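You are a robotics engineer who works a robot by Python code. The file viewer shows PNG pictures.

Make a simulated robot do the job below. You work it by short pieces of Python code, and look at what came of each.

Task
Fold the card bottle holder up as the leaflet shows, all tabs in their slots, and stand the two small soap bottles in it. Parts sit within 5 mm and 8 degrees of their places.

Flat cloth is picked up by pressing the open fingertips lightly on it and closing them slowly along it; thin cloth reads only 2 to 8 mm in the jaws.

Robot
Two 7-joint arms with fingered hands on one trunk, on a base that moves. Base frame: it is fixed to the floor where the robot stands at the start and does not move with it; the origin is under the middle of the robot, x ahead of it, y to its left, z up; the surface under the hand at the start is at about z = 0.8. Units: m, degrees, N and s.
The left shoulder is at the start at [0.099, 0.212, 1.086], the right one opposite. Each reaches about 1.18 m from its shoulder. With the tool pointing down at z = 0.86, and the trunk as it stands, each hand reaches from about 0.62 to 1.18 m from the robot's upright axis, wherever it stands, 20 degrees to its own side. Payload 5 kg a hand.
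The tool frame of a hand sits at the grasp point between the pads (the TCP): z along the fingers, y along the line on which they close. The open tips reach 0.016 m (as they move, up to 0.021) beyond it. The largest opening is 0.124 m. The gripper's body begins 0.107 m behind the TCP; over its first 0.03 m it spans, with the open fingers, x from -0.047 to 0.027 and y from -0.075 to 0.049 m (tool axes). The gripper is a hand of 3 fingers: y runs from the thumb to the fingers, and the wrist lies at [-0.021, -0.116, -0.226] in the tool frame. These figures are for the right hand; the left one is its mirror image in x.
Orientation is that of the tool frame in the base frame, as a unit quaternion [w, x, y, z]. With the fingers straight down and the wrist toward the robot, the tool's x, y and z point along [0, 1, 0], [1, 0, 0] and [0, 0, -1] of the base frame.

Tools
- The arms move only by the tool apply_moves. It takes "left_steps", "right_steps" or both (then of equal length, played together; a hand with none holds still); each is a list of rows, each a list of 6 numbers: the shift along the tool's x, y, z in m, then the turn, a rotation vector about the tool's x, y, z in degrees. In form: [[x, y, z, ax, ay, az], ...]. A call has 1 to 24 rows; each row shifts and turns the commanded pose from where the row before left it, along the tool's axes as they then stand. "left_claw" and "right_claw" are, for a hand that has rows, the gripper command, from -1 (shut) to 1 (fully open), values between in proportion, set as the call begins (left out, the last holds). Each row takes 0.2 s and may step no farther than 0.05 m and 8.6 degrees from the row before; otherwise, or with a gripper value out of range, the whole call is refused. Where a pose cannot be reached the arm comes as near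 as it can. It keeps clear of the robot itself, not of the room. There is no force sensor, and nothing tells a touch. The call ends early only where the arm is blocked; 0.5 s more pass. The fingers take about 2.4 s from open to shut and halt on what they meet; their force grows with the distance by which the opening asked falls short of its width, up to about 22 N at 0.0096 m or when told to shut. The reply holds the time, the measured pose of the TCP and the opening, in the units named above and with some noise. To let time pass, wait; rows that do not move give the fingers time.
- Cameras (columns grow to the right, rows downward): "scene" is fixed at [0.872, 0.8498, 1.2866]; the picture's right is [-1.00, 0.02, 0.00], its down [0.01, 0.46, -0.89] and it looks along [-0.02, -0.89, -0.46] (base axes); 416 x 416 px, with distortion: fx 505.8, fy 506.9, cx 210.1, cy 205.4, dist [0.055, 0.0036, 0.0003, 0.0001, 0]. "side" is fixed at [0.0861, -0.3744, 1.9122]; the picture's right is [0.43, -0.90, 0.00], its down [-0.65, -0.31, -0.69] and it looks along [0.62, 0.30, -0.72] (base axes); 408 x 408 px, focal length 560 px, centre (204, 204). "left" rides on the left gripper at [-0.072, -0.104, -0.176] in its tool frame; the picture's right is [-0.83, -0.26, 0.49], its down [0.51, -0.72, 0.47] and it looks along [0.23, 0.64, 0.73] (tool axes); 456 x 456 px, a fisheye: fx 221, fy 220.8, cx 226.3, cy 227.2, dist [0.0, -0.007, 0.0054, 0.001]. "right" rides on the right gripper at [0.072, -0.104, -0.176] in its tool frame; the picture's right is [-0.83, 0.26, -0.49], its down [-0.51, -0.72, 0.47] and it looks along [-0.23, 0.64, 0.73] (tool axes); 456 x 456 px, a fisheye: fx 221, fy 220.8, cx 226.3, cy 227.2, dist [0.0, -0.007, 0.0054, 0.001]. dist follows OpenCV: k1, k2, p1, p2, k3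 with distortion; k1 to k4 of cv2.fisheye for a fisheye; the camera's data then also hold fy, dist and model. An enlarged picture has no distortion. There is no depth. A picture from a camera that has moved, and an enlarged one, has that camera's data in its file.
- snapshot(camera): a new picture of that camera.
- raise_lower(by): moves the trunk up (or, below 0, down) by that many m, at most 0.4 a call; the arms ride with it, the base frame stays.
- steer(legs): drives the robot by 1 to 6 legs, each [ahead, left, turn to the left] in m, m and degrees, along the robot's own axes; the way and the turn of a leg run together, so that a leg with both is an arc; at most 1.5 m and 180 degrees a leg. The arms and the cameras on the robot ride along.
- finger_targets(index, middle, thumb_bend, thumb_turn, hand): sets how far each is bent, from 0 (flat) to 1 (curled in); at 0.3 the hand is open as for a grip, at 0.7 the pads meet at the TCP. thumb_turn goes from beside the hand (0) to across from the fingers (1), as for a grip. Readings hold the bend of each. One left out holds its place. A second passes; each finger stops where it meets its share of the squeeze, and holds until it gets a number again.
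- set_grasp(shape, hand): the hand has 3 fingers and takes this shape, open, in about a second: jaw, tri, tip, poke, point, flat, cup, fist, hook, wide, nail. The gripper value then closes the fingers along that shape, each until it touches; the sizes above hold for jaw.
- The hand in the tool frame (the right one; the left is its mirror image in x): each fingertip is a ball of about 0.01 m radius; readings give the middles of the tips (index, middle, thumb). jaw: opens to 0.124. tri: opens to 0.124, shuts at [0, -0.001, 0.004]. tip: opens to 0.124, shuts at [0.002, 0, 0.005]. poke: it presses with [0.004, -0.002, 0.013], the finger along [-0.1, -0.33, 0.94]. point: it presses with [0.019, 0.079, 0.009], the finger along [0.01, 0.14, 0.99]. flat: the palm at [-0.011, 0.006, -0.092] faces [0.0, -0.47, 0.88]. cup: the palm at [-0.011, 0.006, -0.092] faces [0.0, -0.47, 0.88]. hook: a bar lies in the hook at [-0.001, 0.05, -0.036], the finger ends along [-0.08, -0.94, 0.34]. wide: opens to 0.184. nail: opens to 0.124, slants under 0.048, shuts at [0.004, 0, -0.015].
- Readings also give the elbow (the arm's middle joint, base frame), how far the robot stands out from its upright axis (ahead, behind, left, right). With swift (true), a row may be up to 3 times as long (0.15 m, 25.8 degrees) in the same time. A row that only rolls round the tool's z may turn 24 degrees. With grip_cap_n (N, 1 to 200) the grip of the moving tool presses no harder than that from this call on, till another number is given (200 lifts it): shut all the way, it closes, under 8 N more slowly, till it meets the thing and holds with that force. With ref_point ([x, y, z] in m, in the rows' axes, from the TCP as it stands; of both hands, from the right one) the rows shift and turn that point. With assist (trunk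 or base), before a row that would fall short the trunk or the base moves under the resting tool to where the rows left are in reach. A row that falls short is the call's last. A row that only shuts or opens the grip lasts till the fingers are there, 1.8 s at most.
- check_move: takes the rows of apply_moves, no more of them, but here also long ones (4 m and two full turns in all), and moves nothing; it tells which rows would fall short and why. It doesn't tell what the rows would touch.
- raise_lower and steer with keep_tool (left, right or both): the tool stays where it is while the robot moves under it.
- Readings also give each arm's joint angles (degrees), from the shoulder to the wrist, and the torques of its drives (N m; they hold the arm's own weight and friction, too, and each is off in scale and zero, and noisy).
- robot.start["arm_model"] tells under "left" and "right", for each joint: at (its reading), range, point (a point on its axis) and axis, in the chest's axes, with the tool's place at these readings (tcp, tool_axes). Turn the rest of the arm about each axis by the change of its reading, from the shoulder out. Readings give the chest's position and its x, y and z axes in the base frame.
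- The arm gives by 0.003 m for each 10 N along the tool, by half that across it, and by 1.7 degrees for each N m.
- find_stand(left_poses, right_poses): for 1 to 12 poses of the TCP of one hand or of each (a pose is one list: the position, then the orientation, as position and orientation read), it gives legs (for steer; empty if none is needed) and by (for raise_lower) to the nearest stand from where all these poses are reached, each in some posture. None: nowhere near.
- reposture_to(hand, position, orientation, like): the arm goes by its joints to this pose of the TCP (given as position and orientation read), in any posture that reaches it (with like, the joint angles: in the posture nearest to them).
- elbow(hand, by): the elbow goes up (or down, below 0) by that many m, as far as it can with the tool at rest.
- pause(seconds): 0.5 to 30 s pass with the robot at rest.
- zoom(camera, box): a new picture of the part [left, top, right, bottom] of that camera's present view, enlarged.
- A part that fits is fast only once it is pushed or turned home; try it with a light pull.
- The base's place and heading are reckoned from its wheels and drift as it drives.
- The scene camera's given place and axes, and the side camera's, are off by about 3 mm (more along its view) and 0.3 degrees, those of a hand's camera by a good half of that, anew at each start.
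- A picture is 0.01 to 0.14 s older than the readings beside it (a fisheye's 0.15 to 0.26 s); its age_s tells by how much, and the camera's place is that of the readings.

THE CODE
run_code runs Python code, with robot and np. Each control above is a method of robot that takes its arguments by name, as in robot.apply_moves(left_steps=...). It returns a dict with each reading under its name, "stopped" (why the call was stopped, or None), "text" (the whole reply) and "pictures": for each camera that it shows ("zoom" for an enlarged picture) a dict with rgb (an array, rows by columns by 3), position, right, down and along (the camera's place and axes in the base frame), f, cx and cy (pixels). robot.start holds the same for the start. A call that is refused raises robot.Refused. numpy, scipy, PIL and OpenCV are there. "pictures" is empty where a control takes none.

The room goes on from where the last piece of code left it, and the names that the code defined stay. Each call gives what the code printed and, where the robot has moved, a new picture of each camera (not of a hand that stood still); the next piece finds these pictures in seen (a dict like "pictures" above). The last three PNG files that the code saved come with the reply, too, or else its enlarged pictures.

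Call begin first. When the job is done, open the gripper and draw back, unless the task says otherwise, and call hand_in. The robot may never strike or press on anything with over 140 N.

Request:
begin()

```text
The code runs in /workdir/runs/start0.
t: 0.0
left_position: [0.8126, 0.231, 1.1122]
left_orientation: [-0.001, 0.707, 0.708, 0.0]
left_grip_width: 0.124
left_shape: jaw
left_bend: [0.3, 0.3, 0.3, 0.97]
left_fingertips: [[-0.0084, 0.0714, 0.004], [0.0157, 0.0709, 0.0049], [0.0001, -0.0717, 0.002]]
left_joint angles: [108.6, 31.9, -28.3, 99.6, 46.1, -114.6, 32.3]
left_joint torques: [43.03, 8.24, 12.45, 5.6, -0.77, 0.78, 0.05]
left_elbow: [0.5052, 0.4472, 0.9909]
right_position: [0.6381, -0.2732, 1.0454]
right_orientation: [0.0, 0.707, 0.707, 0.0]
right_grip_width: 0.1238
right_shape: jaw
right_bend: [0.3, 0.3, 0.3, 0.97]
right_fingertips: [[0.009, 0.0711, 0.0042], [-0.0168, 0.0718, 0.0053], [0.0001, -0.0726, 0.0018]]
right_joint angles: [101.9, 57.9, -32.6, 128.0, -112.3, 107.0, -128.6]
right_joint torques: [28.2, 7.18, 16.63, 0.56, -1.13, -1.06, 0.29]
right_elbow: [0.3566, -0.608, 1.0023]
trunk travel left (down, up): [-0.275, 0.288]
robot x, y, heading: [0.0021, 0.0015, 0.0]
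stands out: [0.908, 0.297, 0.545, 0.702]
chest position: [0.0834, 0.0002, 1.0978]
chest axes: [[0.8074, 0.0, -0.59], [0.0, 1.0, 0.0], [0.59, 0.0, 0.8074]]
at 0 s; pictures: scene, right, left, side
```

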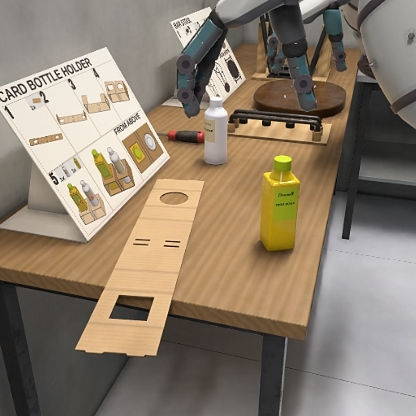

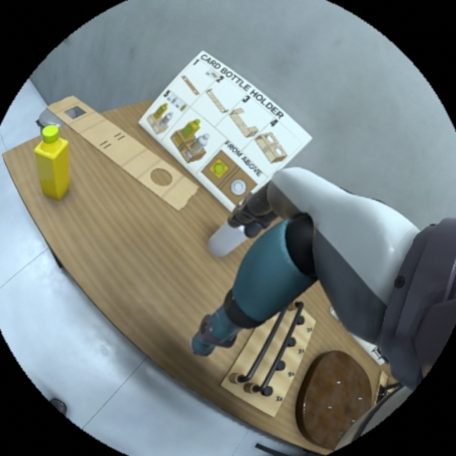

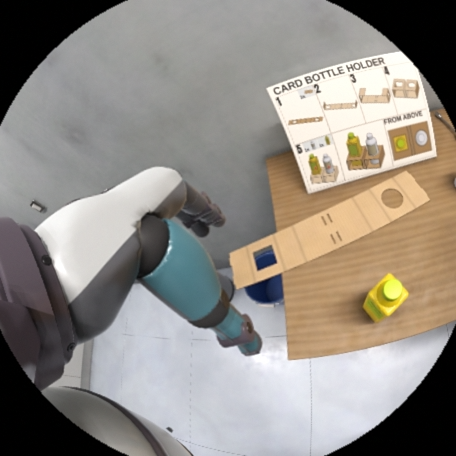

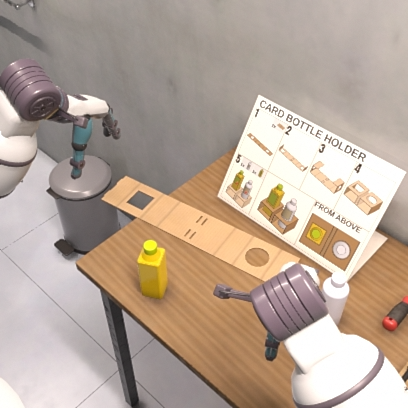

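```python
from PIL import Image
import cv2
def save(r,name,key='zoom'):
    Image.fromarray(np.asarray(r['pictures'][key]['rgb']).astype(np.uint8)).save(name)
r=robot.zoom(camera='side',box=[210,90,408,288]); save(r,'a.png'); print(r['text'])
r=robot.zoom(camera='left',box=[260,40,445,225]); save(r,'b.png')
r=robot.zoom(camera='side',box=[95,130,305,340]); save(r,'c.png')
print(r['pictures']['zoom'].keys(), r['pictures']['zoom']['rgb'].shape)
print(robot.start.keys())
print(robot.start['arm_model'])
```

```text
2.06 times; it has an f, cx and cy of its own
dict_keys(['position', 'right', 'down', 'along', 'f', 'cx', 'cy', 'age_s', 'rgb']) (408, 408, 3)
dict_keys(['stopped', 'text', 't', 'left_position', 'left_orientation', 'left_grip_width', 'left_shape', 'left_bend', 'left_fingertips', 'left_joint angles', 'left_joint torques', 'left_elbow', 'right_position', 'right_orientation', 'right_grip_width', 'right_shape', 'right_bend', 'right_fingertips', 'right_joint angles', 'right_joint torques', 'right_elbow', 'trunk travel left (down, up)', 'robot x, y, heading', 'stands out', 'chest position', 'chest axes', 'pictures', 'arm_model'])
{'left': {'at': [108.61, 31.94, -28.34, 99.57, 46.06, -114.61, 32.26], 'range': [[-66.0, 170.0], [-23.0, 147.0], [-147.0, 147.0], [2.0, 144.0], [-164.0, 164.0], [-115.0, 115.0], [-172.0, 172.0]], 'point': [[0.02, 0.1279, 0.0], [0.02, 0.2117, 0.0], [0.1354, 0.2876, 0.0389], [0.4032, 0.4503, 0.1624], [0.4066, 0.3981, 0.2985], [0.3538, 0.2524, 0.5557], [0.4064, 0.2524, 0.5397]], 'axis': [[0.0, -1.0, 0.0], [-0.3191, 0.0, 0.9477], [-0.8043, -0.529, -0.2708], [0.5927, -0.7469, -0.3014], [0.1759, 0.4852, -0.8565], [-0.1547, -0.8456, -0.5109], [-0.9571, 0.0, 0.2897]], 'slides': [False, False, False, False, False, False, False], 'tcp': [0.5803, 0.231,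 0.4419], 'tool_axes': [[0.0, 1.0, 0.0], [0.8074, 0.0, 0.59], [0.59, 0.0, -0.8074]]}, 'right': {'at': [101.93, 57.89, -32.56, 128.05, -112.33, 106.98, -128.63], 'range': [[-66.0, 170.0], [-23.0, 147.0], [-147.0, 147.0], [2.0, 144.0], [-164.0, 164.0], [-115.0, 115.0], [-172.0, 172.0]], 'point': [[0.02, -0.128, 0.0], [0.02, -0.2117, 0.0], [0.0946, -0.3333, 0.0158], [0.2785, -0.6067, 0.0856], [0.2842, -0.5187, 0.2017], [0.2522, -0.2943, 0.3987], [0.3048, -0.2943, 0.3827]], 'axis': [[0.0, -1.0, 0.0], [0.2068, 0.0, -0.9784], [0.52, -0.8471, 0.1099], [-0.8098, -0.448, 0.3789], [-0.1066, 0.7473, 0.6559], [-0.2261, 0.6242, -0.7479], [0.9572, -0.0002, -0.2895]], 'slides': [False, False, False, False, False, False, False], 'tcp': [0.4788, -0.273, 0.2849], 'tool_axes': [[0.0002, 1.0, -0.0002], [0.8073, 0.0, 0.5902], [0.5902, -0.0003, -0.8073]]}}
at 0 s; pictures: a.png, b.png, c.png
```

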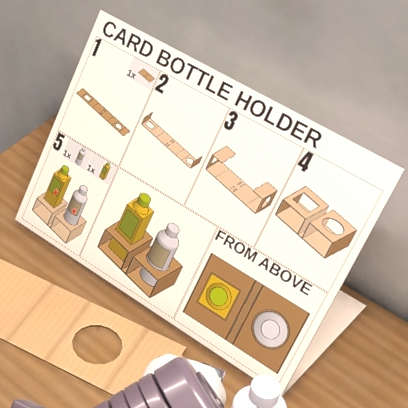

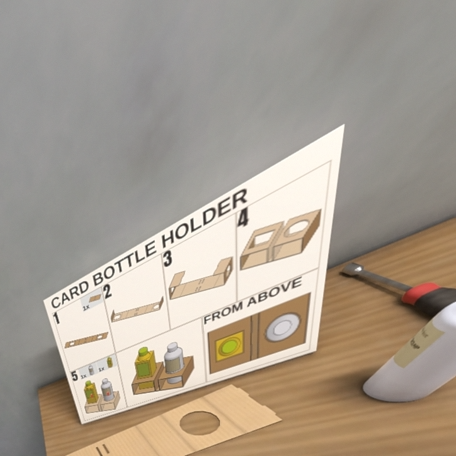

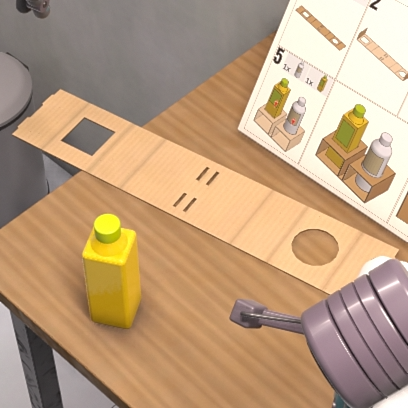

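```python
def zs(cam,box,name,scale=2):
    r=robot.zoom(camera=cam,box=box)
    p=r['pictures']['zoom']
    im=Image.fromarray(np.asarray(p['rgb']).astype(np.uint8))
    im=im.resize((im.width*scale,im.height*scale),Image.LANCZOS); im.save(name)
    return p
zs('side',[240,110,315,185],'a.png')
zs('side',[305,150,385,230],'b.png')
zs('side',[250,175,370,295],'c.png')
```

```text
at 0 s; pictures: a.png, b.png, c.png
```

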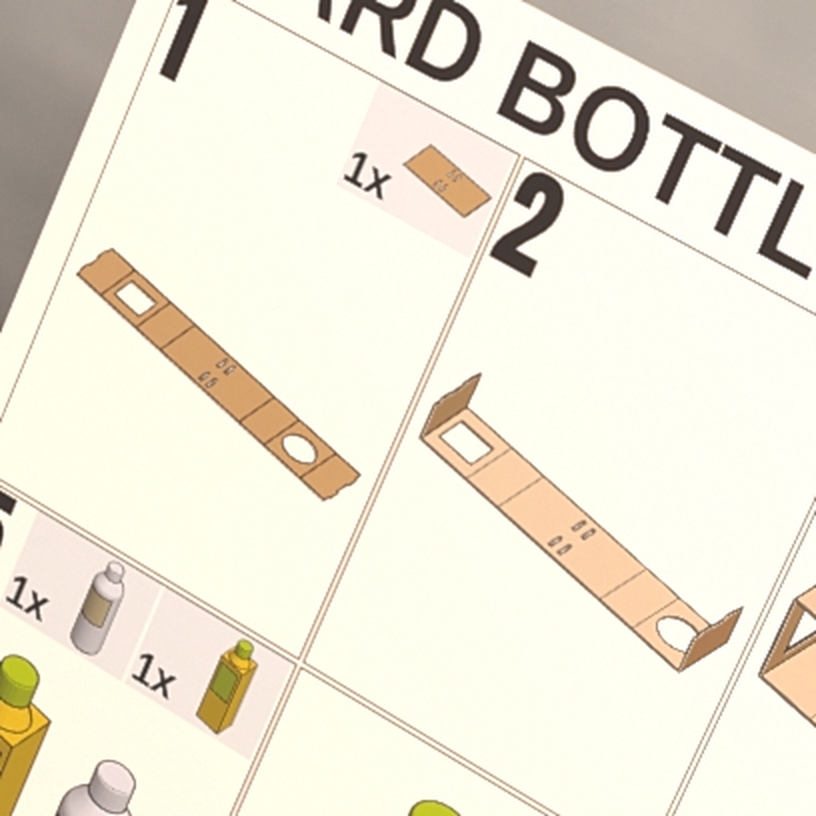

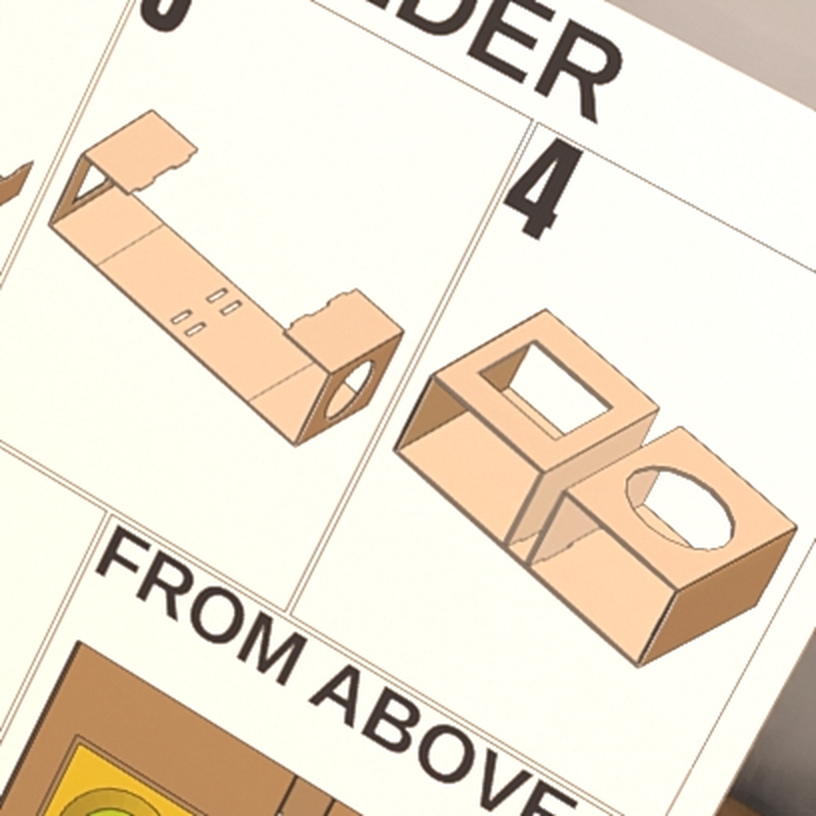

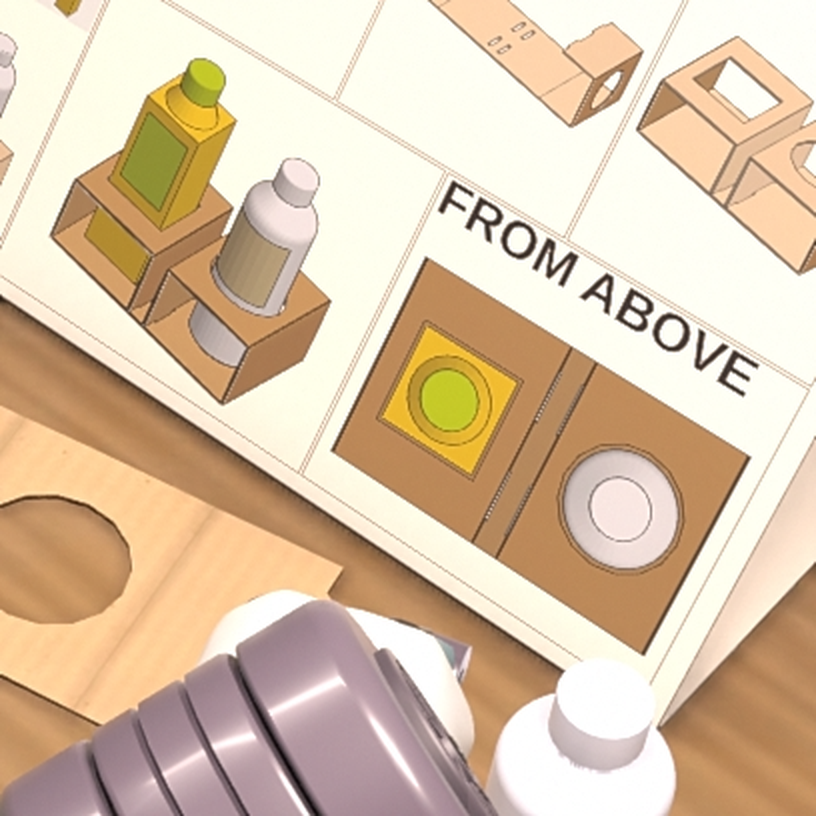

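```python
P={}
P['s1']=zs('scene',[55,220,205,370],'a.png')
P['s2']=zs('scene',[110,150,240,280],'b.png')
P['d1']=zs('side',[95,150,215,270],'c.png')
for k in P: print(k,{a:P[k][a] for a in P[k] if a!='rgb'})
print({a:b for a,b in robot.start['pictures']['left'].items() if a!='rgb'})
print({a:b for a,b in robot.start['pictures']['scene'].items() if a!='rgb'})
```

```text
s1 {'position': array([0.872 , 0.8498, 1.2866]), 'right': array([-0.9998,  0.0217,  0.    ]), 'down': array([ 0.01  ,  0.4587, -0.8885]), 'along': array([-0.0193, -0.8883, -0.4588]), 'f': 1410.1, 'cx': 430.1, 'cy': -39.8, 'age_s': 0.089}
s2 {'position': array([0.872 , 0.8498, 1.2866]), 'right': array([-0.9998,  0.0217,  0.    ]), 'down': array([ 0.01  ,  0.4587, -0.8885]), 'along': array([-0.0193, -0.8883, -0.4588]), 'f': 1622.1, 'cx': 320.1, 'cy': 177.4, 'age_s': 0.089}
d1 {'position': array([ 0.0861, -0.3744,  1.9122]), 'right': array([ 0.4308, -0.9025,  0.    ]), 'down': array([-0.6528, -0.3116, -0.6905]), 'along': array([ 0.6231,  0.2975, -0.7233]), 'f': 1905.7, 'cx': 370.6, 'cy': 183.6, 'age_s': 0.076}
{'position': array([0.7064, 0.1571, 1.2895]), 'right': array([-0.2616, -0.8311, -0.4906]), 'down': array([-0.7217,  0.506 , -0.4722]), 'along': array([ 0.6408,  0.2306, -0.7323]), 'f': 221.0, 'cx': 226.3, 'cy': 227.2, 'fy': 220.8, 'dist': array([ 0.    , -0.007 ,  0.0054,  0.001 ]), 'model': 'fisheye', 'age_s': 0.242}
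{'position': array([0.872 , 0.8498, 1.2866]), 'right': array([-0.9998,  0.0217,  0.    ]), 'down': array([ 0.01  ,  0.4587, -0.8885]), 'along': array([-0.0193, -0.8883, -0.4588]), 'f': 505.8, 'cx': 210.1, 'cy': 205.4, 'fy': 506.9, 'dist': array([0.055 , 0.0036, 0.0003, 0.0001, 0.    ]), 'model': 'radial', 'age_s': 0.089}
at 0 s; pictures: a.png, b.png, c.png
```

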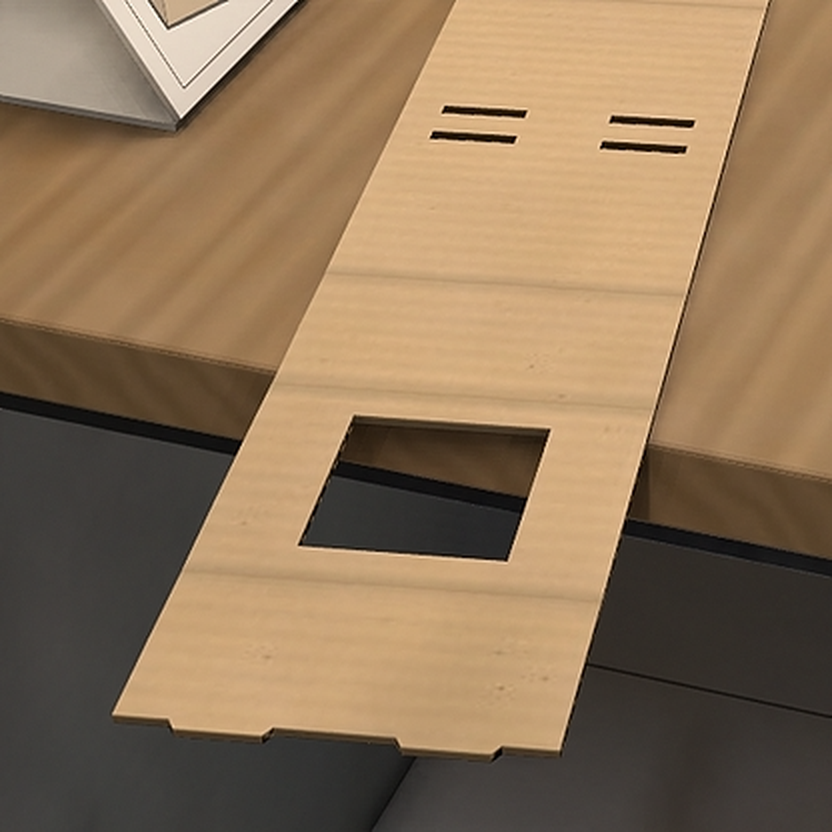

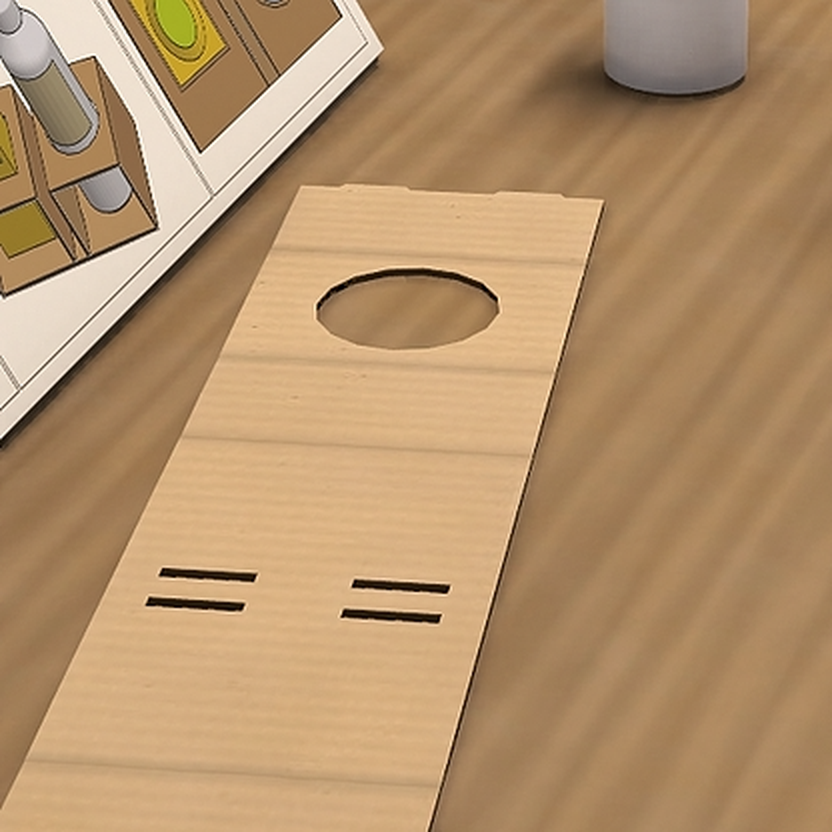

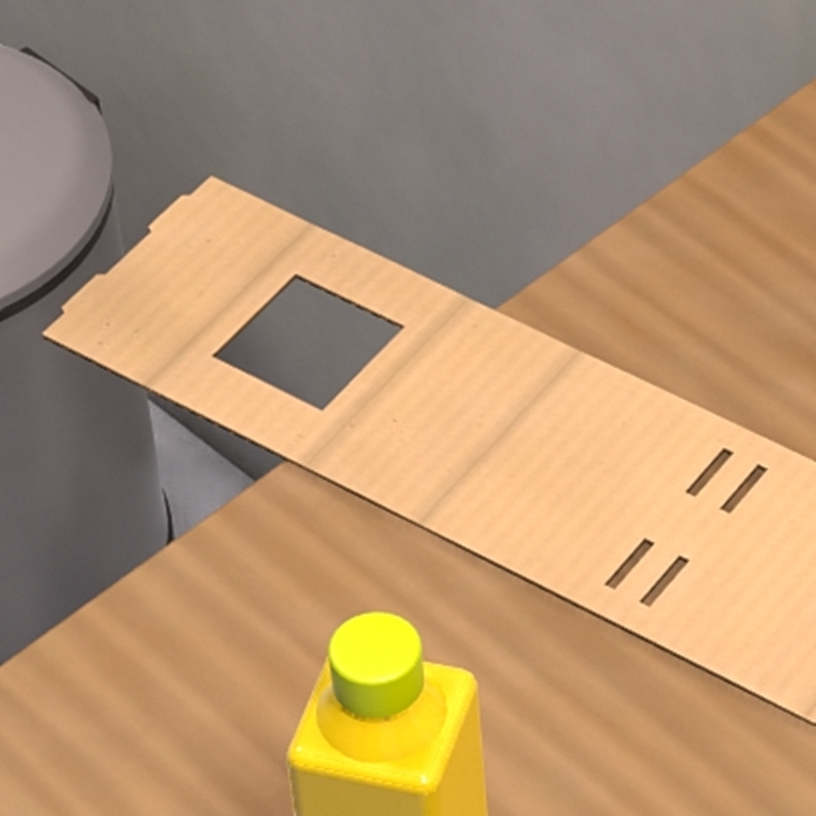

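```python
np.set_printoptions(precision=4,suppress=True,linewidth=150)
def ray(p,u,v,s=2):
    u=u/s; v=v/s
    if p.get('model')=='fisheye':
        K=np.array([[p['f'],0,p['cx']],[0,p['fy'],p['cy']],[0,0,1.]])
        x,y=cv2.fisheye.undistortPoints(np.array([[[u,v]]],float),K,np.array(p['dist'],float))[0,0]
    elif p.get('model')=='radial':
        K=np.array([[p['f'],0,p['cx']],[0,p['fy'],p['cy']],[0,0,1.]])
        x,y=cv2.undistortPoints(np.array([[[u,v]]],float),K,np.array(p['dist'],float))[0,0]
    else:
        x=(u-p['cx'])/p['f']; y=(v-p['cy'])/p['f']
    d=np.array(p['along'])+x*np.array(p['right'])+y*np.array(p['down'])
    return np.array(p['position']),d/np.linalg.norm(d)
def tri(*rs):
    A=np.zeros((3,3));b=np.zeros(3)
    for o,d in rs:
        M=np.eye(3)-np.outer(d,d);A+=M;b+=M@o
    x=np.linalg.solve(A,b)
    return x,[round(float(np.linalg.norm(np.cross(x-o,d))),4) for o,d in rs]
def onz(r,z):
    o,d=r; return o+d*(z-o[2])/d[2]
def proj(p,X,s=2):
    X=np.asarray(X,float)-np.array(p['position'])
    c=np.array([X@p['right'],X@p['down'],X@p['along']])
    if p.get('model')=='fisheye':
        r=np.hypot(c[0],c[1]); th=np.arctan2(r,c[2]); k=p['dist']
        td=th*(1+k[0]*th**2+k[1]*th**4+k[2]*th**6+k[3]*th**8)
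        return s*np.array([p['f']*td*c[0]/r+p['cx'],p['fy']*td*c[1]/r+p['cy']])
    x,y=c[0]/c[2],c[1]/c[2]
    if p.get('model')=='radial':
        r2=x*x+y*y;k=p['dist'];m=1+k[0]*r2+k[1]*r2*r2; x*=m;y*=m
    return s*np.array([p['f']*x+p['cx'],p['f']*y+p['cy']])
pairs={'endfar':((112,715),(212,177)),'endnear':((561,752),(44,335)),
'h_outfar':((299,546),(297,275)),'h_outnear':((509,561),(214,355)),'h_infar':((353,416),(404,326)),'h_innear':((550,429),(323,410)),
'slotLfar_far_in':((432,131),(733,452)),'slotLnear':((686,154),(606,585))}
for k,(a,b) in pairs.items():
    print(k,tri(ray(P['s1'],*a),ray(P['d1'],*b)))
```

```text
endfar (array([1.042 , 0.3298, 0.8054]), [0.0012, 0.0012])
endnear (array([0.9332, 0.3438, 0.8047]), [0.0014, 0.0014])
h_outfar (array([1.0067, 0.2682, 0.8052]), [0.0013, 0.0013])
h_outnear (array([0.9519, 0.2753, 0.8056]), [0.0018, 0.0018])
h_infar (array([0.9999, 0.2141, 0.8057]), [0.0011, 0.0011])
h_innear (array([0.9451, 0.2206, 0.8055]), [0.0014, 0.0014])
slotLfar_far_in (array([0.995 , 0.0637, 0.8058]), [0.001, 0.001])
slotLnear (array([0.9124, 0.0781, 0.8052]), [0.0015, 0.0015])
at 0 s; pictures: none, as the robot has not moved
```

```python
Z=0.8054
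def bp(k,pts,z=Z):
    return [onz(ray(P[k],*p),z) for p in pts]
L={'endL':bp('s1',[(112,715),(561,752)]),
'tabL':bp('s1',[(168,719),(174,729),(263,735),(274,727),(395,737),(400,747),(491,754),(503,746)]),
'c3L':bp('s1',[(182,571),(599,602)]),'c2L':bp('s1',[(272,383),(652,408)]),'c1L':bp('s1',[(327,271),(684,296)]),
'slotL':bp('s1',[(433,131),(517,136),(515,143),(430,138),(602,141),(687,146),(685,154),(600,149)]),
'slotR':bp('s1',[(444,106),(527,111),(525,117),(441,113),(611,116),(695,120),(693,127),(609,123)]),
'hole':bp('s1',[(299,546),(509,561),(550,429),(353,416)]),
'c1Lb':bp('s2',[(26,760),(442,783)]),
'c1R':bp('s2',[(182,436),(531,456)]),'c2R':bp('s2',[(220,356),(555,373)]),'c3R':bp('s2',[(270,249),(586,263)]),'endR':bp('s2',[(301,185),(604,199)]),
'round':bp('s2',[(316,309),(500,310),(415,267),(400,349)])}
ax=(np.mean(L['endL'],0)-np.mean(L['endR'],0)); ax/=np.linalg.norm(ax)
C0=np.mean(L['slotL']+L['slotR'],0); wv=np.cross(ax,[0,0,1])
print(C0,ax,wv,np.degrees(np.arctan2(ax[1],ax[0])))
for k,v in L.items():
    print(k,[(round(1000*float((p-C0)@ax),1),round(1000*float((p-C0)@wv),1)) for p in v])
print('table edge',bp('s1',[(0,318),(830,478)],0.802),bp('d1',[(0,665),(816,80)],0.802))
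P['scene0']=robot.start['pictures']['scene'];P['side0']=robot.start['pictures']['side']
for nm,pp in {'tblcorner':(306,325),'tbl_front':(345,110),'leaf_botL':(88,241),'leaf_botR':(170,158),'leaf backL':(0,228)}.items():
    print(nm,onz(ray(P['scene0'],*pp,s=1),0.802))
for nm,a,b in [('leaf topL',(0,77),(258,95)),('leaf topR',(106,47),(405,171)),('yel cap',(283,159),(150,246)),('wh cap',(216,98),(338,279))]:
    print(nm,tri(ray(P['scene0'],*a,s=1),ray(P['side0'],*b,s=1)))
P['s3']=zs('scene',[225,145,335,255],'a.png')
P['s4']=zs('scene',[170,85,260,175],'b.png')
P['d2']=zs('side',[115,230,190,305],'c.png')
```

```text
[0.9516 0.0641 0.8054] [0.1264 0.992  0.    ] [ 0.992  -0.1264  0.    ] 82.73806700964317
endL [(275.9, 54.8), (276.7, -55.1)]
tabL [(275.8, 41.0), (278.9, 38.4), (278.6, 16.7), (275.7, 14.9), (276.0, -14.8), (279.1, -16.8), (279.1, -38.8), (276.2, -41.0)]
c3L [(223.4, 54.6), (223.8, -54.2)]
c2L [(143.0, 54.7), (143.1, -53.9)]
c1L [(87.1, 54.4), (88.7, -54.1)]
slotL [(5.5, 41.8), (5.6, 14.0), (9.9, 13.8), (9.8, 41.8), (5.8, -13.9), (5.9, -41.7), (10.8, -41.8), (10.6, -14.2)]
slotR [(-10.3, 42.0), (-10.1, 14.1), (-6.3, 13.9), (-5.9, 41.9), (-9.8, -14.0), (-10.2, -41.8), (-5.8, -41.8), (-5.4, -14.1)]
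hole [(210.6, 27.4), (210.7, -28.2), (155.4, -27.6), (155.4, 28.0)]
c1Lb [(88.0, 54.3), (86.9, -55.0)]
c1R [(-88.3, 54.2), (-87.0, -54.5)]
c2R [(-142.3, 54.3), (-141.9, -54.8)]
c3R [(-223.1, 54.8), (-223.5, -55.0)]
endR [(-277.0, 54.7), (-276.4, -55.1)]
round [(-179.1, 30.1), (-184.8, -30.9), (-214.3, 2.7), (-153.3, -2.7)]
table edge [array([1.1102, 0.1609, 0.802 ]), array([0.8669, 0.2404, 0.802 ])] [array([0.7836, 0.2665, 0.802 ]), array([1.212 , 0.1272, 0.802 ])]
tblcorner [0.7228 0.2859 0.802 ]
tbl_front [ 0.3977 -0.7545  0.802 ]
leaf_botL [1.0784 0.0485 0.802 ]
leaf_botR [ 0.9481 -0.3532  0.802 ]
leaf backL [ 1.254  -0.0036  0.802 ]
leaf topL (array([1.1953, 0.0054, 1.0883]), [0.0012, 0.0012])
leaf topR (array([ 1.09  , -0.384 ,  1.0698]), [0.002, 0.002])
yel cap (array([0.7341, 0.0657, 0.9678]), [0.001, 0.001])
wh cap (array([ 0.8316, -0.3279,  0.9619]), [0.0011, 0.0011])
at 0 s; pictures: a.png, b.png, c.png
```

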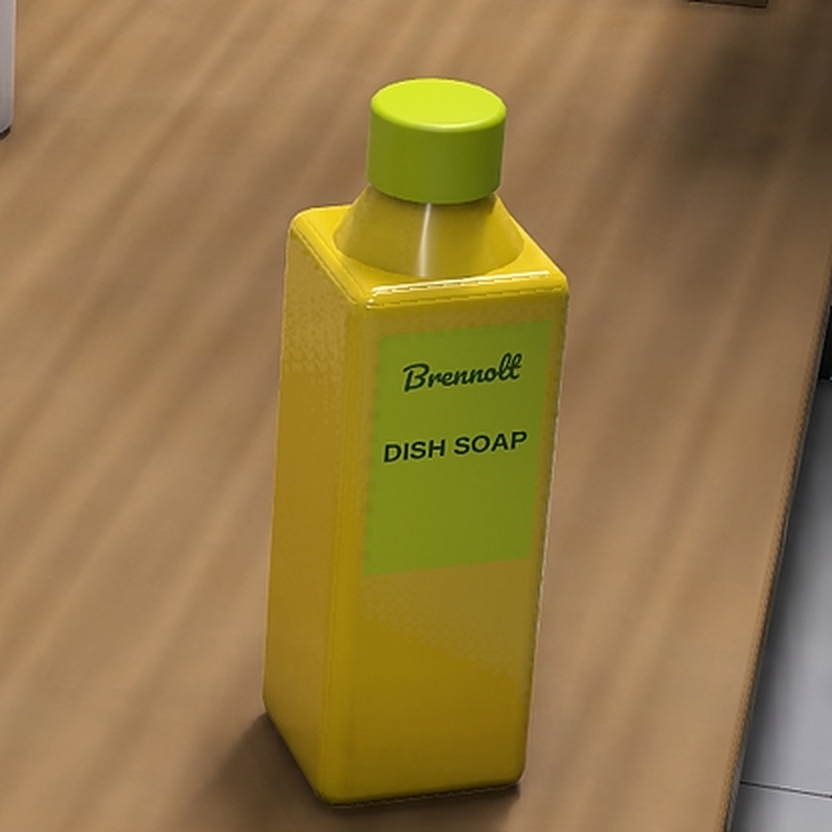

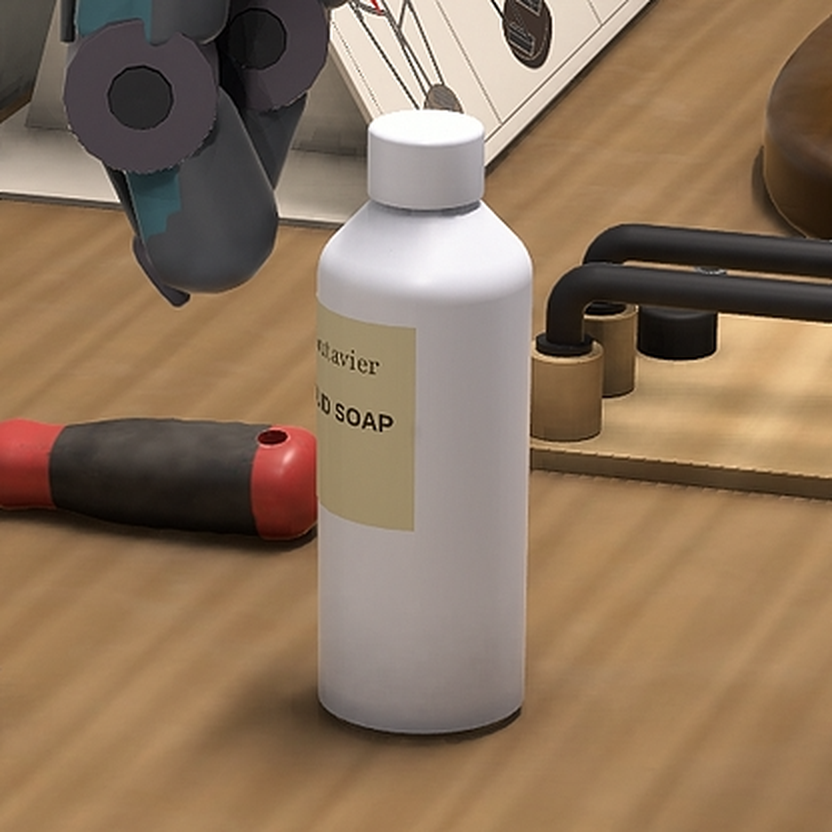

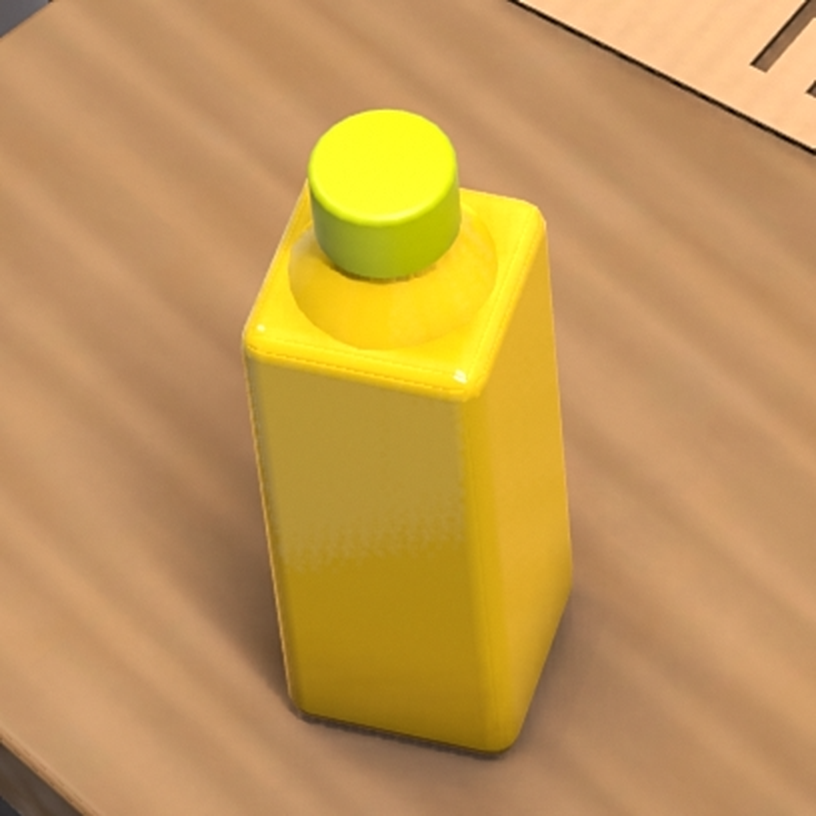

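```python
import time
from scipy.spatial.transform import Rotation as Ro, Slerp
from scipy.optimize import least_squares
def q2R(q): return Ro.from_quat([q[1],q[2],q[3],q[0]]).as_matrix()
def R2q(R):
    q=Ro.from_matrix(R).as_quat(); return [float(q[3]),float(q[0]),float(q[1]),float(q[2])]
def rot(a,deg): 
    a=np.asarray(a,float); return Ro.from_rotvec(a/np.linalg.norm(a)*np.radians(deg)).as_matrix()
AM=robot.start['arm_model']
def fk(h,q,st,full=False):
    m=AM[h]; R=np.eye(3); t=np.zeros(3); pts=[]
    for i in range(7):
        p=np.array(m['point'][i]); pts.append(R@p+t)
        Ri=rot(m['axis'][i],q[i]-m['at'][i])
        t=t+R@(p-Ri@p); R=R@Ri
    Rc=np.array(st['chest axes']).T; pc=np.array(st['chest position'])
    X=Rc@(R@np.array(m['tcp'])+t)+pc; Rt=Rc@R@np.array(m['tool_axes']).T
    if full: return X,Rt,[Rc@p+pc for p in pts]
    return X,Rt
for h in ['left','right']:
    X,Rt,pts=fk(h,robot.start[h+'_joint angles'],robot.start,True); print(X,Rt.round(2).tolist()); print(np.array(pts))
    print('in tool',np.array([Rt.T@(p-X) for p in pts[4:]]))
e1=bp('s3',[(829,340),(727,831)],0.802); print('front edge',e1, bp('d2',[(0,735),(95,816)],0.802))
P['s5']=zs('scene',[220,270,340,390],'a.png')
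P['s6']=zs('scene',[215,40,385,210],'b.png')
P['d3']=zs('side',[60,210,260,408],'c.png')
```

```text
[0.8125 0.2306 1.1124] [[0.0, 1.0, 0.0], [1.0, -0.0, -0.0], [-0.0, 0.0, -1.0]]
[[0.0995 0.1281 1.086 ]
 [0.0995 0.2119 1.086 ]
 [0.2157 0.2877 1.0493]
 [0.5049 0.4502 0.9909]
 [0.5878 0.398  1.0989]
 [0.6967 0.2524 1.3379]
 [0.7297 0.2523 1.2939]]
in tool [[ 0.1673 -0.2248  0.0132]
 [ 0.0214 -0.1157 -0.2255]
 [ 0.0214 -0.0827 -0.1816]]
[ 0.6381 -0.273   1.0447] [[0.0, 1.0, -0.0], [1.0, -0.0, -0.0], [-0.0, -0.0, -1.0]]
[[ 0.0995 -0.1278  1.086 ]
 [ 0.0995 -0.2115  1.086 ]
 [ 0.1691 -0.3331  1.0547]
 [ 0.3587 -0.6065  1.0025]
 [ 0.432  -0.5186  1.0927]
 [ 0.5228 -0.2942  1.2705]
 [ 0.5557 -0.2943  1.2265]]
in tool [[-0.2458 -0.206  -0.0476]
 [-0.0214 -0.1158 -0.2256]
 [-0.0214 -0.0827 -0.1816]]
front edge [array([ 0.5747, -0.1568,  0.802 ]), array([0.6614, 0.1046, 0.802 ])] [array([0.6762, 0.1404, 0.802 ]), array([0.6673, 0.111 , 0.802 ])]
at 0 s; pictures: a.png, b.png, c.png
```

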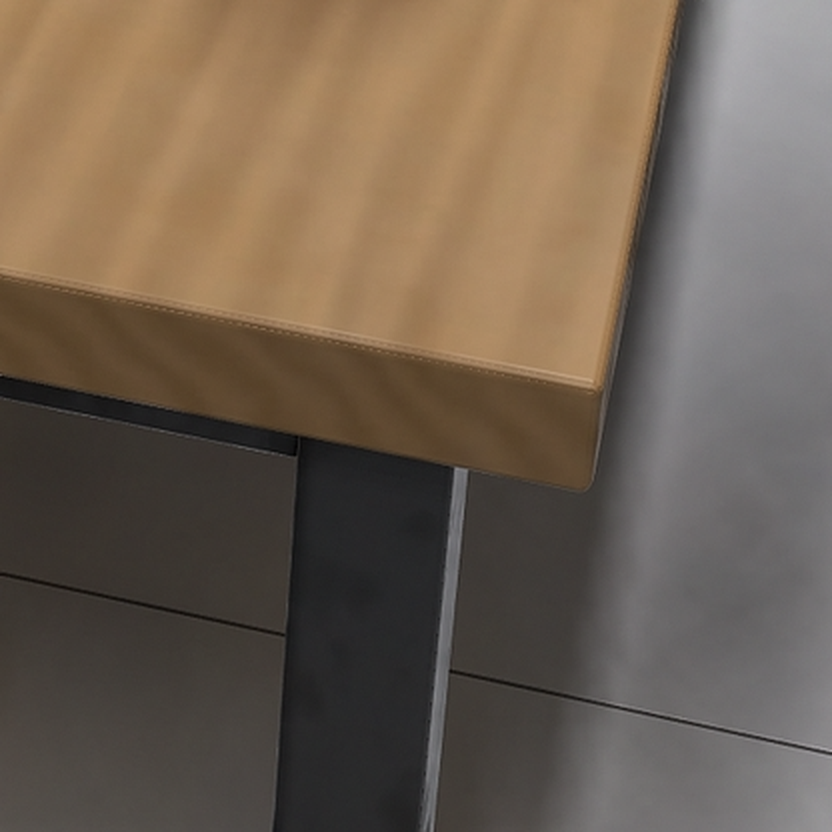

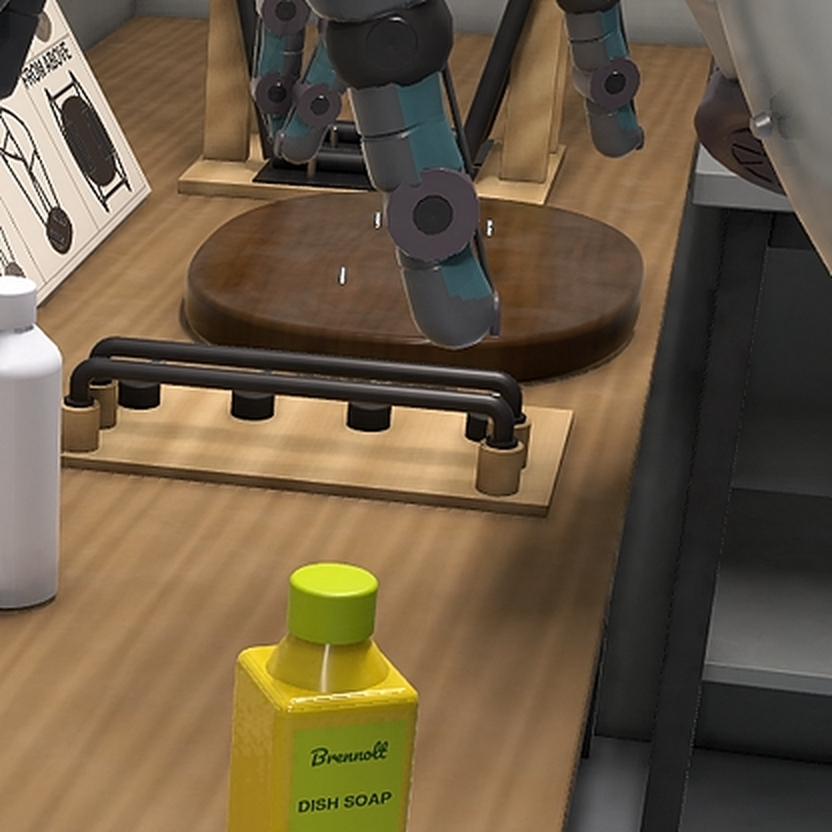

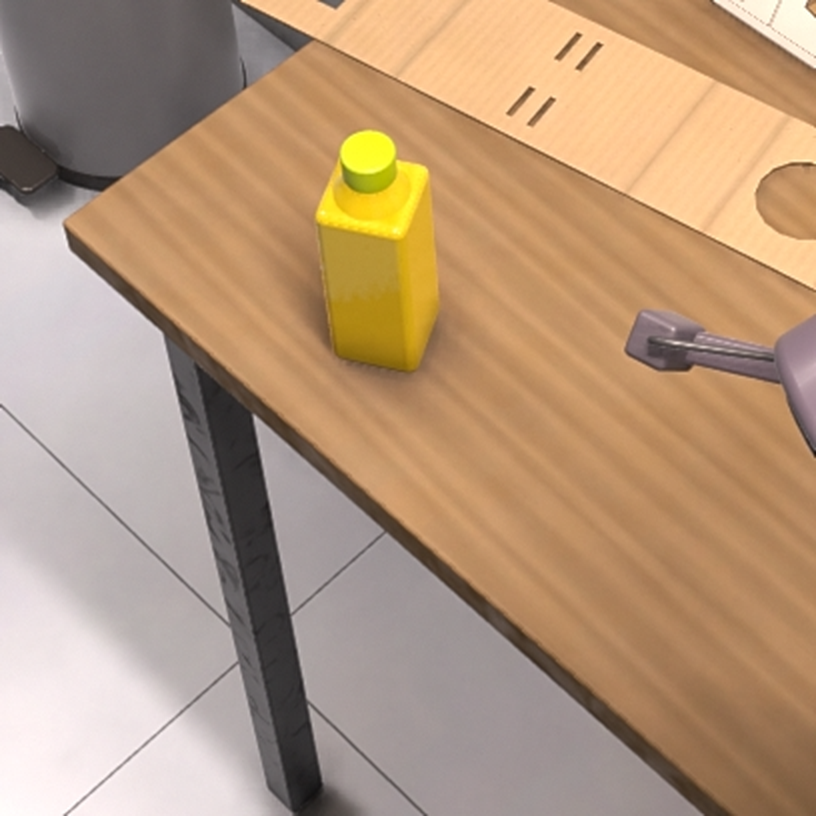

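```python
ZT=0.8024
print(tri(ray(P['s5'],597,385),ray(P['d3'],66,225)))
a=bp('s5',[(600,388),(678,0),(0,276)],ZT); b=bp('d3',[(65,226),(400,521),(728,816),(313,42)],ZT); c=bp('s6',[(560,831),(630,480),(712,45)],ZT)
print(np.array(a),np.array(b),np.array(c),sep='\n')
pts=np.array([a[0],a[1],b[0],b[1],b[2],c[0],c[1]])[:,:2]
m=pts.mean(0); _,_,Vt=np.linalg.svd(pts-m); d=Vt[0]*np.sign(-Vt[0][1]); print(d,np.degrees(np.arctan2(d[1],d[0])),(pts-m)@Vt[1])
U=np.array([d[0],d[1],0]); V=np.cross([0,0,1],U); UP=np.array([0,0,1.])
Tc=np.array([*(m+d*(((a[0]+b[0])[:2]/2-m)@d)),0]); print(U,V,Tc)
def T(u,v,z): return Tc+U*u+V*v+UP*z
def toT(X): X=np.asarray(X)-Tc; return np.array([X@U,X@V,X[2]])
print('board',[toT(p) for p in bp('s6',[(547,516),(62,466)],ZT)])
print('card',toT(C0),[toT(p) for p in L['endL']+L['endR']])
yc=tri(ray(P['s3'],438,104),ray(P['d2'],384,165)); print('ycap',yc,toT(yc[0]))
for pa,pb in [((291,217),(541,205)),((566,277),(245,345))]:
    print(tri(ray(P['s3'],*pa),ray(P['d2'],*pb)))
print('d2 corners',[toT(p) for p in bp('d2',[(243,348),(470,397),(543,203)],0.935)])
print('s3 corners',[toT(p) for p in bp('s3',[(291,212),(361,303),(570,277)],0.935)])
print('s3 bottom',[toT(p) for p in bp('s3',[(262,712),(322,808),(526,785)],ZT)])
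print('d2 bottom',[toT(p) for p in bp('d2',[(292,712),(512,757),(574,590)],ZT)])
print('robot',toT([0,0,0]))
```

```text
(array([0.7225, 0.2833, 0.7996]), [0.0008, 0.0008])
[[0.7223 0.2881 0.8024]
 [0.6769 0.1492 0.8024]
 [0.8443 0.2494 0.8024]]
[[ 0.7207  0.2815  0.8024]
 [ 0.6304 -0.0006  0.8024]
 [ 0.5552 -0.2279  0.8024]
 [ 0.9169  0.2216  0.8024]]
[[ 0.609  -0.0621  0.8024]
 [ 0.4708 -0.4869  0.8024]
 [ 0.0472 -1.8048  0.8024]]
[-0.3087 -0.9511] -107.9829735606427 [-0.0004 -0.0007  0.0001  0.0013 -0.0001 -0.     -0.0003]
[-0.3087 -0.9511  0.    ] [ 0.9511 -0.3087  0.    ] [0.7216 0.2847 0.    ]
board [array([0.7391, 0.0395, 0.8024]), array([0.7412, 0.3152, 0.8024])]
card [0.1389 0.2869 0.8054] [array([-0.1424,  0.2894,  0.8054]), array([-0.1228,  0.1812,  0.8054]), array([0.4009, 0.3922, 0.8054]), array([0.4207, 0.2842, 0.8054])]
ycap (array([0.7351, 0.066 , 0.9687]), [0.0016, 0.0016]) [0.2039 0.0803 0.9687]
(array([0.7637, 0.0478, 0.9339]), [0.0016, 0.0016])
(array([0.7066, 0.0842, 0.9344]), [0.0008, 0.0008])
d2 corners [array([0.1959, 0.0474, 0.935 ]), array([0.2381, 0.0704, 0.935 ]), array([0.2126, 0.115 , 0.935 ])]
s3 corners [array([0.2109, 0.1116, 0.935 ]), array([0.1671, 0.0873, 0.935 ]), array([0.1937, 0.0459, 0.935 ])]
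s3 bottom [array([0.2105, 0.1122, 0.8024]), array([0.172 , 0.0899, 0.8024]), array([0.1958, 0.0457, 0.8024])]
d2 bottom [array([0.1931, 0.0489, 0.8024]), array([0.2363, 0.0738, 0.8024]), array([0.2143, 0.1136, 0.8024])]
robot [ 0.4936 -0.5985  0.    ]
at 0 s; pictures: none, as the robot has not moved
```

```python
def mkR(z,y):
    z=np.asarray(z,float);z=z/np.linalg.norm(z);y=np.asarray(y,float);y=y-z*(y@z);y/=np.linalg.norm(y)
    return np.column_stack([np.cross(y,z),y,z])
def stand(u,v,hd,dz=0):
    Rz=rot(UP,hd); o=T(u,v,0)
    return {'chest position':o+Rz@np.array([0.0813,0,1.0978+dz]),'chest axes':(Rz@np.array(robot.start['chest axes']).T).T}
def ik(h,X,R,st,q0,w=0.02):
    lo,hi=np.array(AM[h]['range']).T; q0=np.clip(q0,lo+1,hi-1)
    def f(q):
        x,r=fk(h,q,st)
        return np.r_[(x-X)*1000,np.degrees(Ro.from_matrix(r@R.T).as_rotvec())*3,w*(q-q0)]
    s=least_squares(f,q0,bounds=(lo,hi),max_nfev=60)
    return s.x,np.linalg.norm(s.fun[:6])
rng=np.random.default_rng(0)
def sols(h,X,R,st,n=14):
    lo,hi=np.array(AM[h]['range']).T; out=[]
    for i in range(n):
        q0=rng.uniform(lo*0.7+hi*0.3,lo*0.3+hi*0.7); q0[4:]=rng.uniform(lo[4:]*.8,hi[4:]*.8)
        q,e=ik(h,X,R,st,q0,0.002)
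        if e<1: out.append(q)
    return out
st=stand(0.27,-0.85,-18)
t0=time.time()
for roll in [0,60,120,180]:
    R=rot(V,roll)@mkR(V,UP)
    print('roll',roll,R[:,1]@U,R[2,1])
    for q in sols('left',T(0.1,-0.02,0.82),R,st,8):
        print(q.round(0),toT(fk('left',q,st,True)[2][3]).round(2))
print(time.time()-t0)
```

```text
roll 0 0.0 1.0
[ 48.  26. -28. 102.  69.  39. -53.] [-0.13 -0.63  0.66]
[ 41.   7.  -9. 102.  31.  23. -27.] [ 0.   -0.67  0.62]
[ 44.  16. -17. 102.  52.  29. -44.] [-0.06 -0.66  0.63]
[ 67.  42. -59. 102.  91.  63. -59.] [-0.24 -0.55  0.77]
[  44.   17.  -18.  102. -125.  -30.  135.] [-0.07 -0.66  0.63]
[  44.  -23.   19.  102.  121.  -33. -136.] [ 0.23 -0.66  0.65]
[ 43.  15. -16. 102.  51.  29. -42.] [-0.06 -0.66  0.63]
[ 56.  35. -43. 102.  81.  51. -58.] [-0.2  -0.59  0.71]
roll 60 0.8660254037844387 0.5000000000000001
[ 49.  37. -24. 109.  15.   5. -40.] [-0.22 -0.63  0.71]
[ 88.  58. -81. 109.  94.  38. -97.] [-0.33 -0.53  0.91]
[  44.   18.   -6.  109.   98.  -21. -136.] [-0.08 -0.66  0.64]
[ 43.  17.  -5. 109. -82.  21.  44.] [-0.08 -0.66  0.64]
[ 49.  36. -23. 109.   5.   5. -30.] [-0.21 -0.63  0.71]
[ 48.  34. -21. 109. -15.   5. -12.] [-0.2  -0.64  0.7 ]
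[ 48.  35. -22. 109. -10.   5. -16.] [-0.2  -0.64  0.7 ]
roll 120 0.8660254037844389 -0.5
[ 86.  58. -66. 117.  17. -27. -61.] [-0.33 -0.53  0.92]
[ 88.  59. -69. 117.  15. -27. -58.] [-0.33 -0.52  0.93]
[ 125.   58. -114.  117.  164.   27.  168.] [-0.33 -0.47  1.07]
[ 80.  56. -58. 117.  22. -28. -69.] [-0.32 -0.54  0.89]
[  52.   27.  -14.  117. -138.   50.   60.] [-0.15 -0.6   0.68]
[  65.   48.  -38.  117. -146.   35.   88.] [-0.28 -0.57  0.8 ]
[  62.   45.  -32.  117. -143.   37.   82.] [-0.26 -0.57  0.78]
[ 125.   58. -114.  117.  164.   27.  168.] [-0.33 -0.47  1.07]
roll 180 1.2246467991473532e-16 -1.0000000000000002
[  81.   43.  -55.  119. -164.   78.   61.] [-0.24 -0.48  0.84]
[  60.   21.  -24.  119.    5.  -84. -149.] [-0.1  -0.54  0.69]
[  95.   48.  -72.  119. -161.   75.   72.] [-0.27 -0.45  0.91]
[  73.   37.  -44.  119.   13.  -80. -128.] [-0.21 -0.5   0.78]
[  94.   47.  -71.  119.   19.  -75. -109.] [-0.27 -0.45  0.91]
[ 53. -19.   5. 119. -13. -81. 167.] [ 0.21 -0.58  0.66]
6.862029075622559
at 0 s; pictures: none, as the robot has not moved
```

```python
def ss(cam,name,scale=2):
    r=robot.snapshot(camera=cam); p=r['pictures'][cam]
    im=Image.fromarray(np.asarray(p['rgb']).astype(np.uint8)); im.resize((im.width*scale,im.height*scale),Image.LANCZOS).save(name); return p
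pl=ss('left','a.png'); pr=ss('right','b.png'); pd=ss('side','c.png')
for nm,px in {'L floor obj':(340,860),'L wallbase':(175,690),'L wallbase2':(170,780),'L wallbase3':(450,480),'bin':(530,580)}.items(): print(nm,onz(ray(pl,*px),0))
print('R obj',onz(ray(pr,116,812),0))
```

```text
L floor obj [0.4444 1.4928 0.    ]
L wallbase [1.3933 2.6467 0.    ]
L wallbase2 [0.8498 2.7912 0.    ]
L wallbase3 [1.7295 0.6084 0.    ]
bin [ 1.2161  0.4642 -0.    ]
R obj [ 0.081  -0.1044  0.    ]
at 0 s; pictures: a.png, b.png, c.png
```

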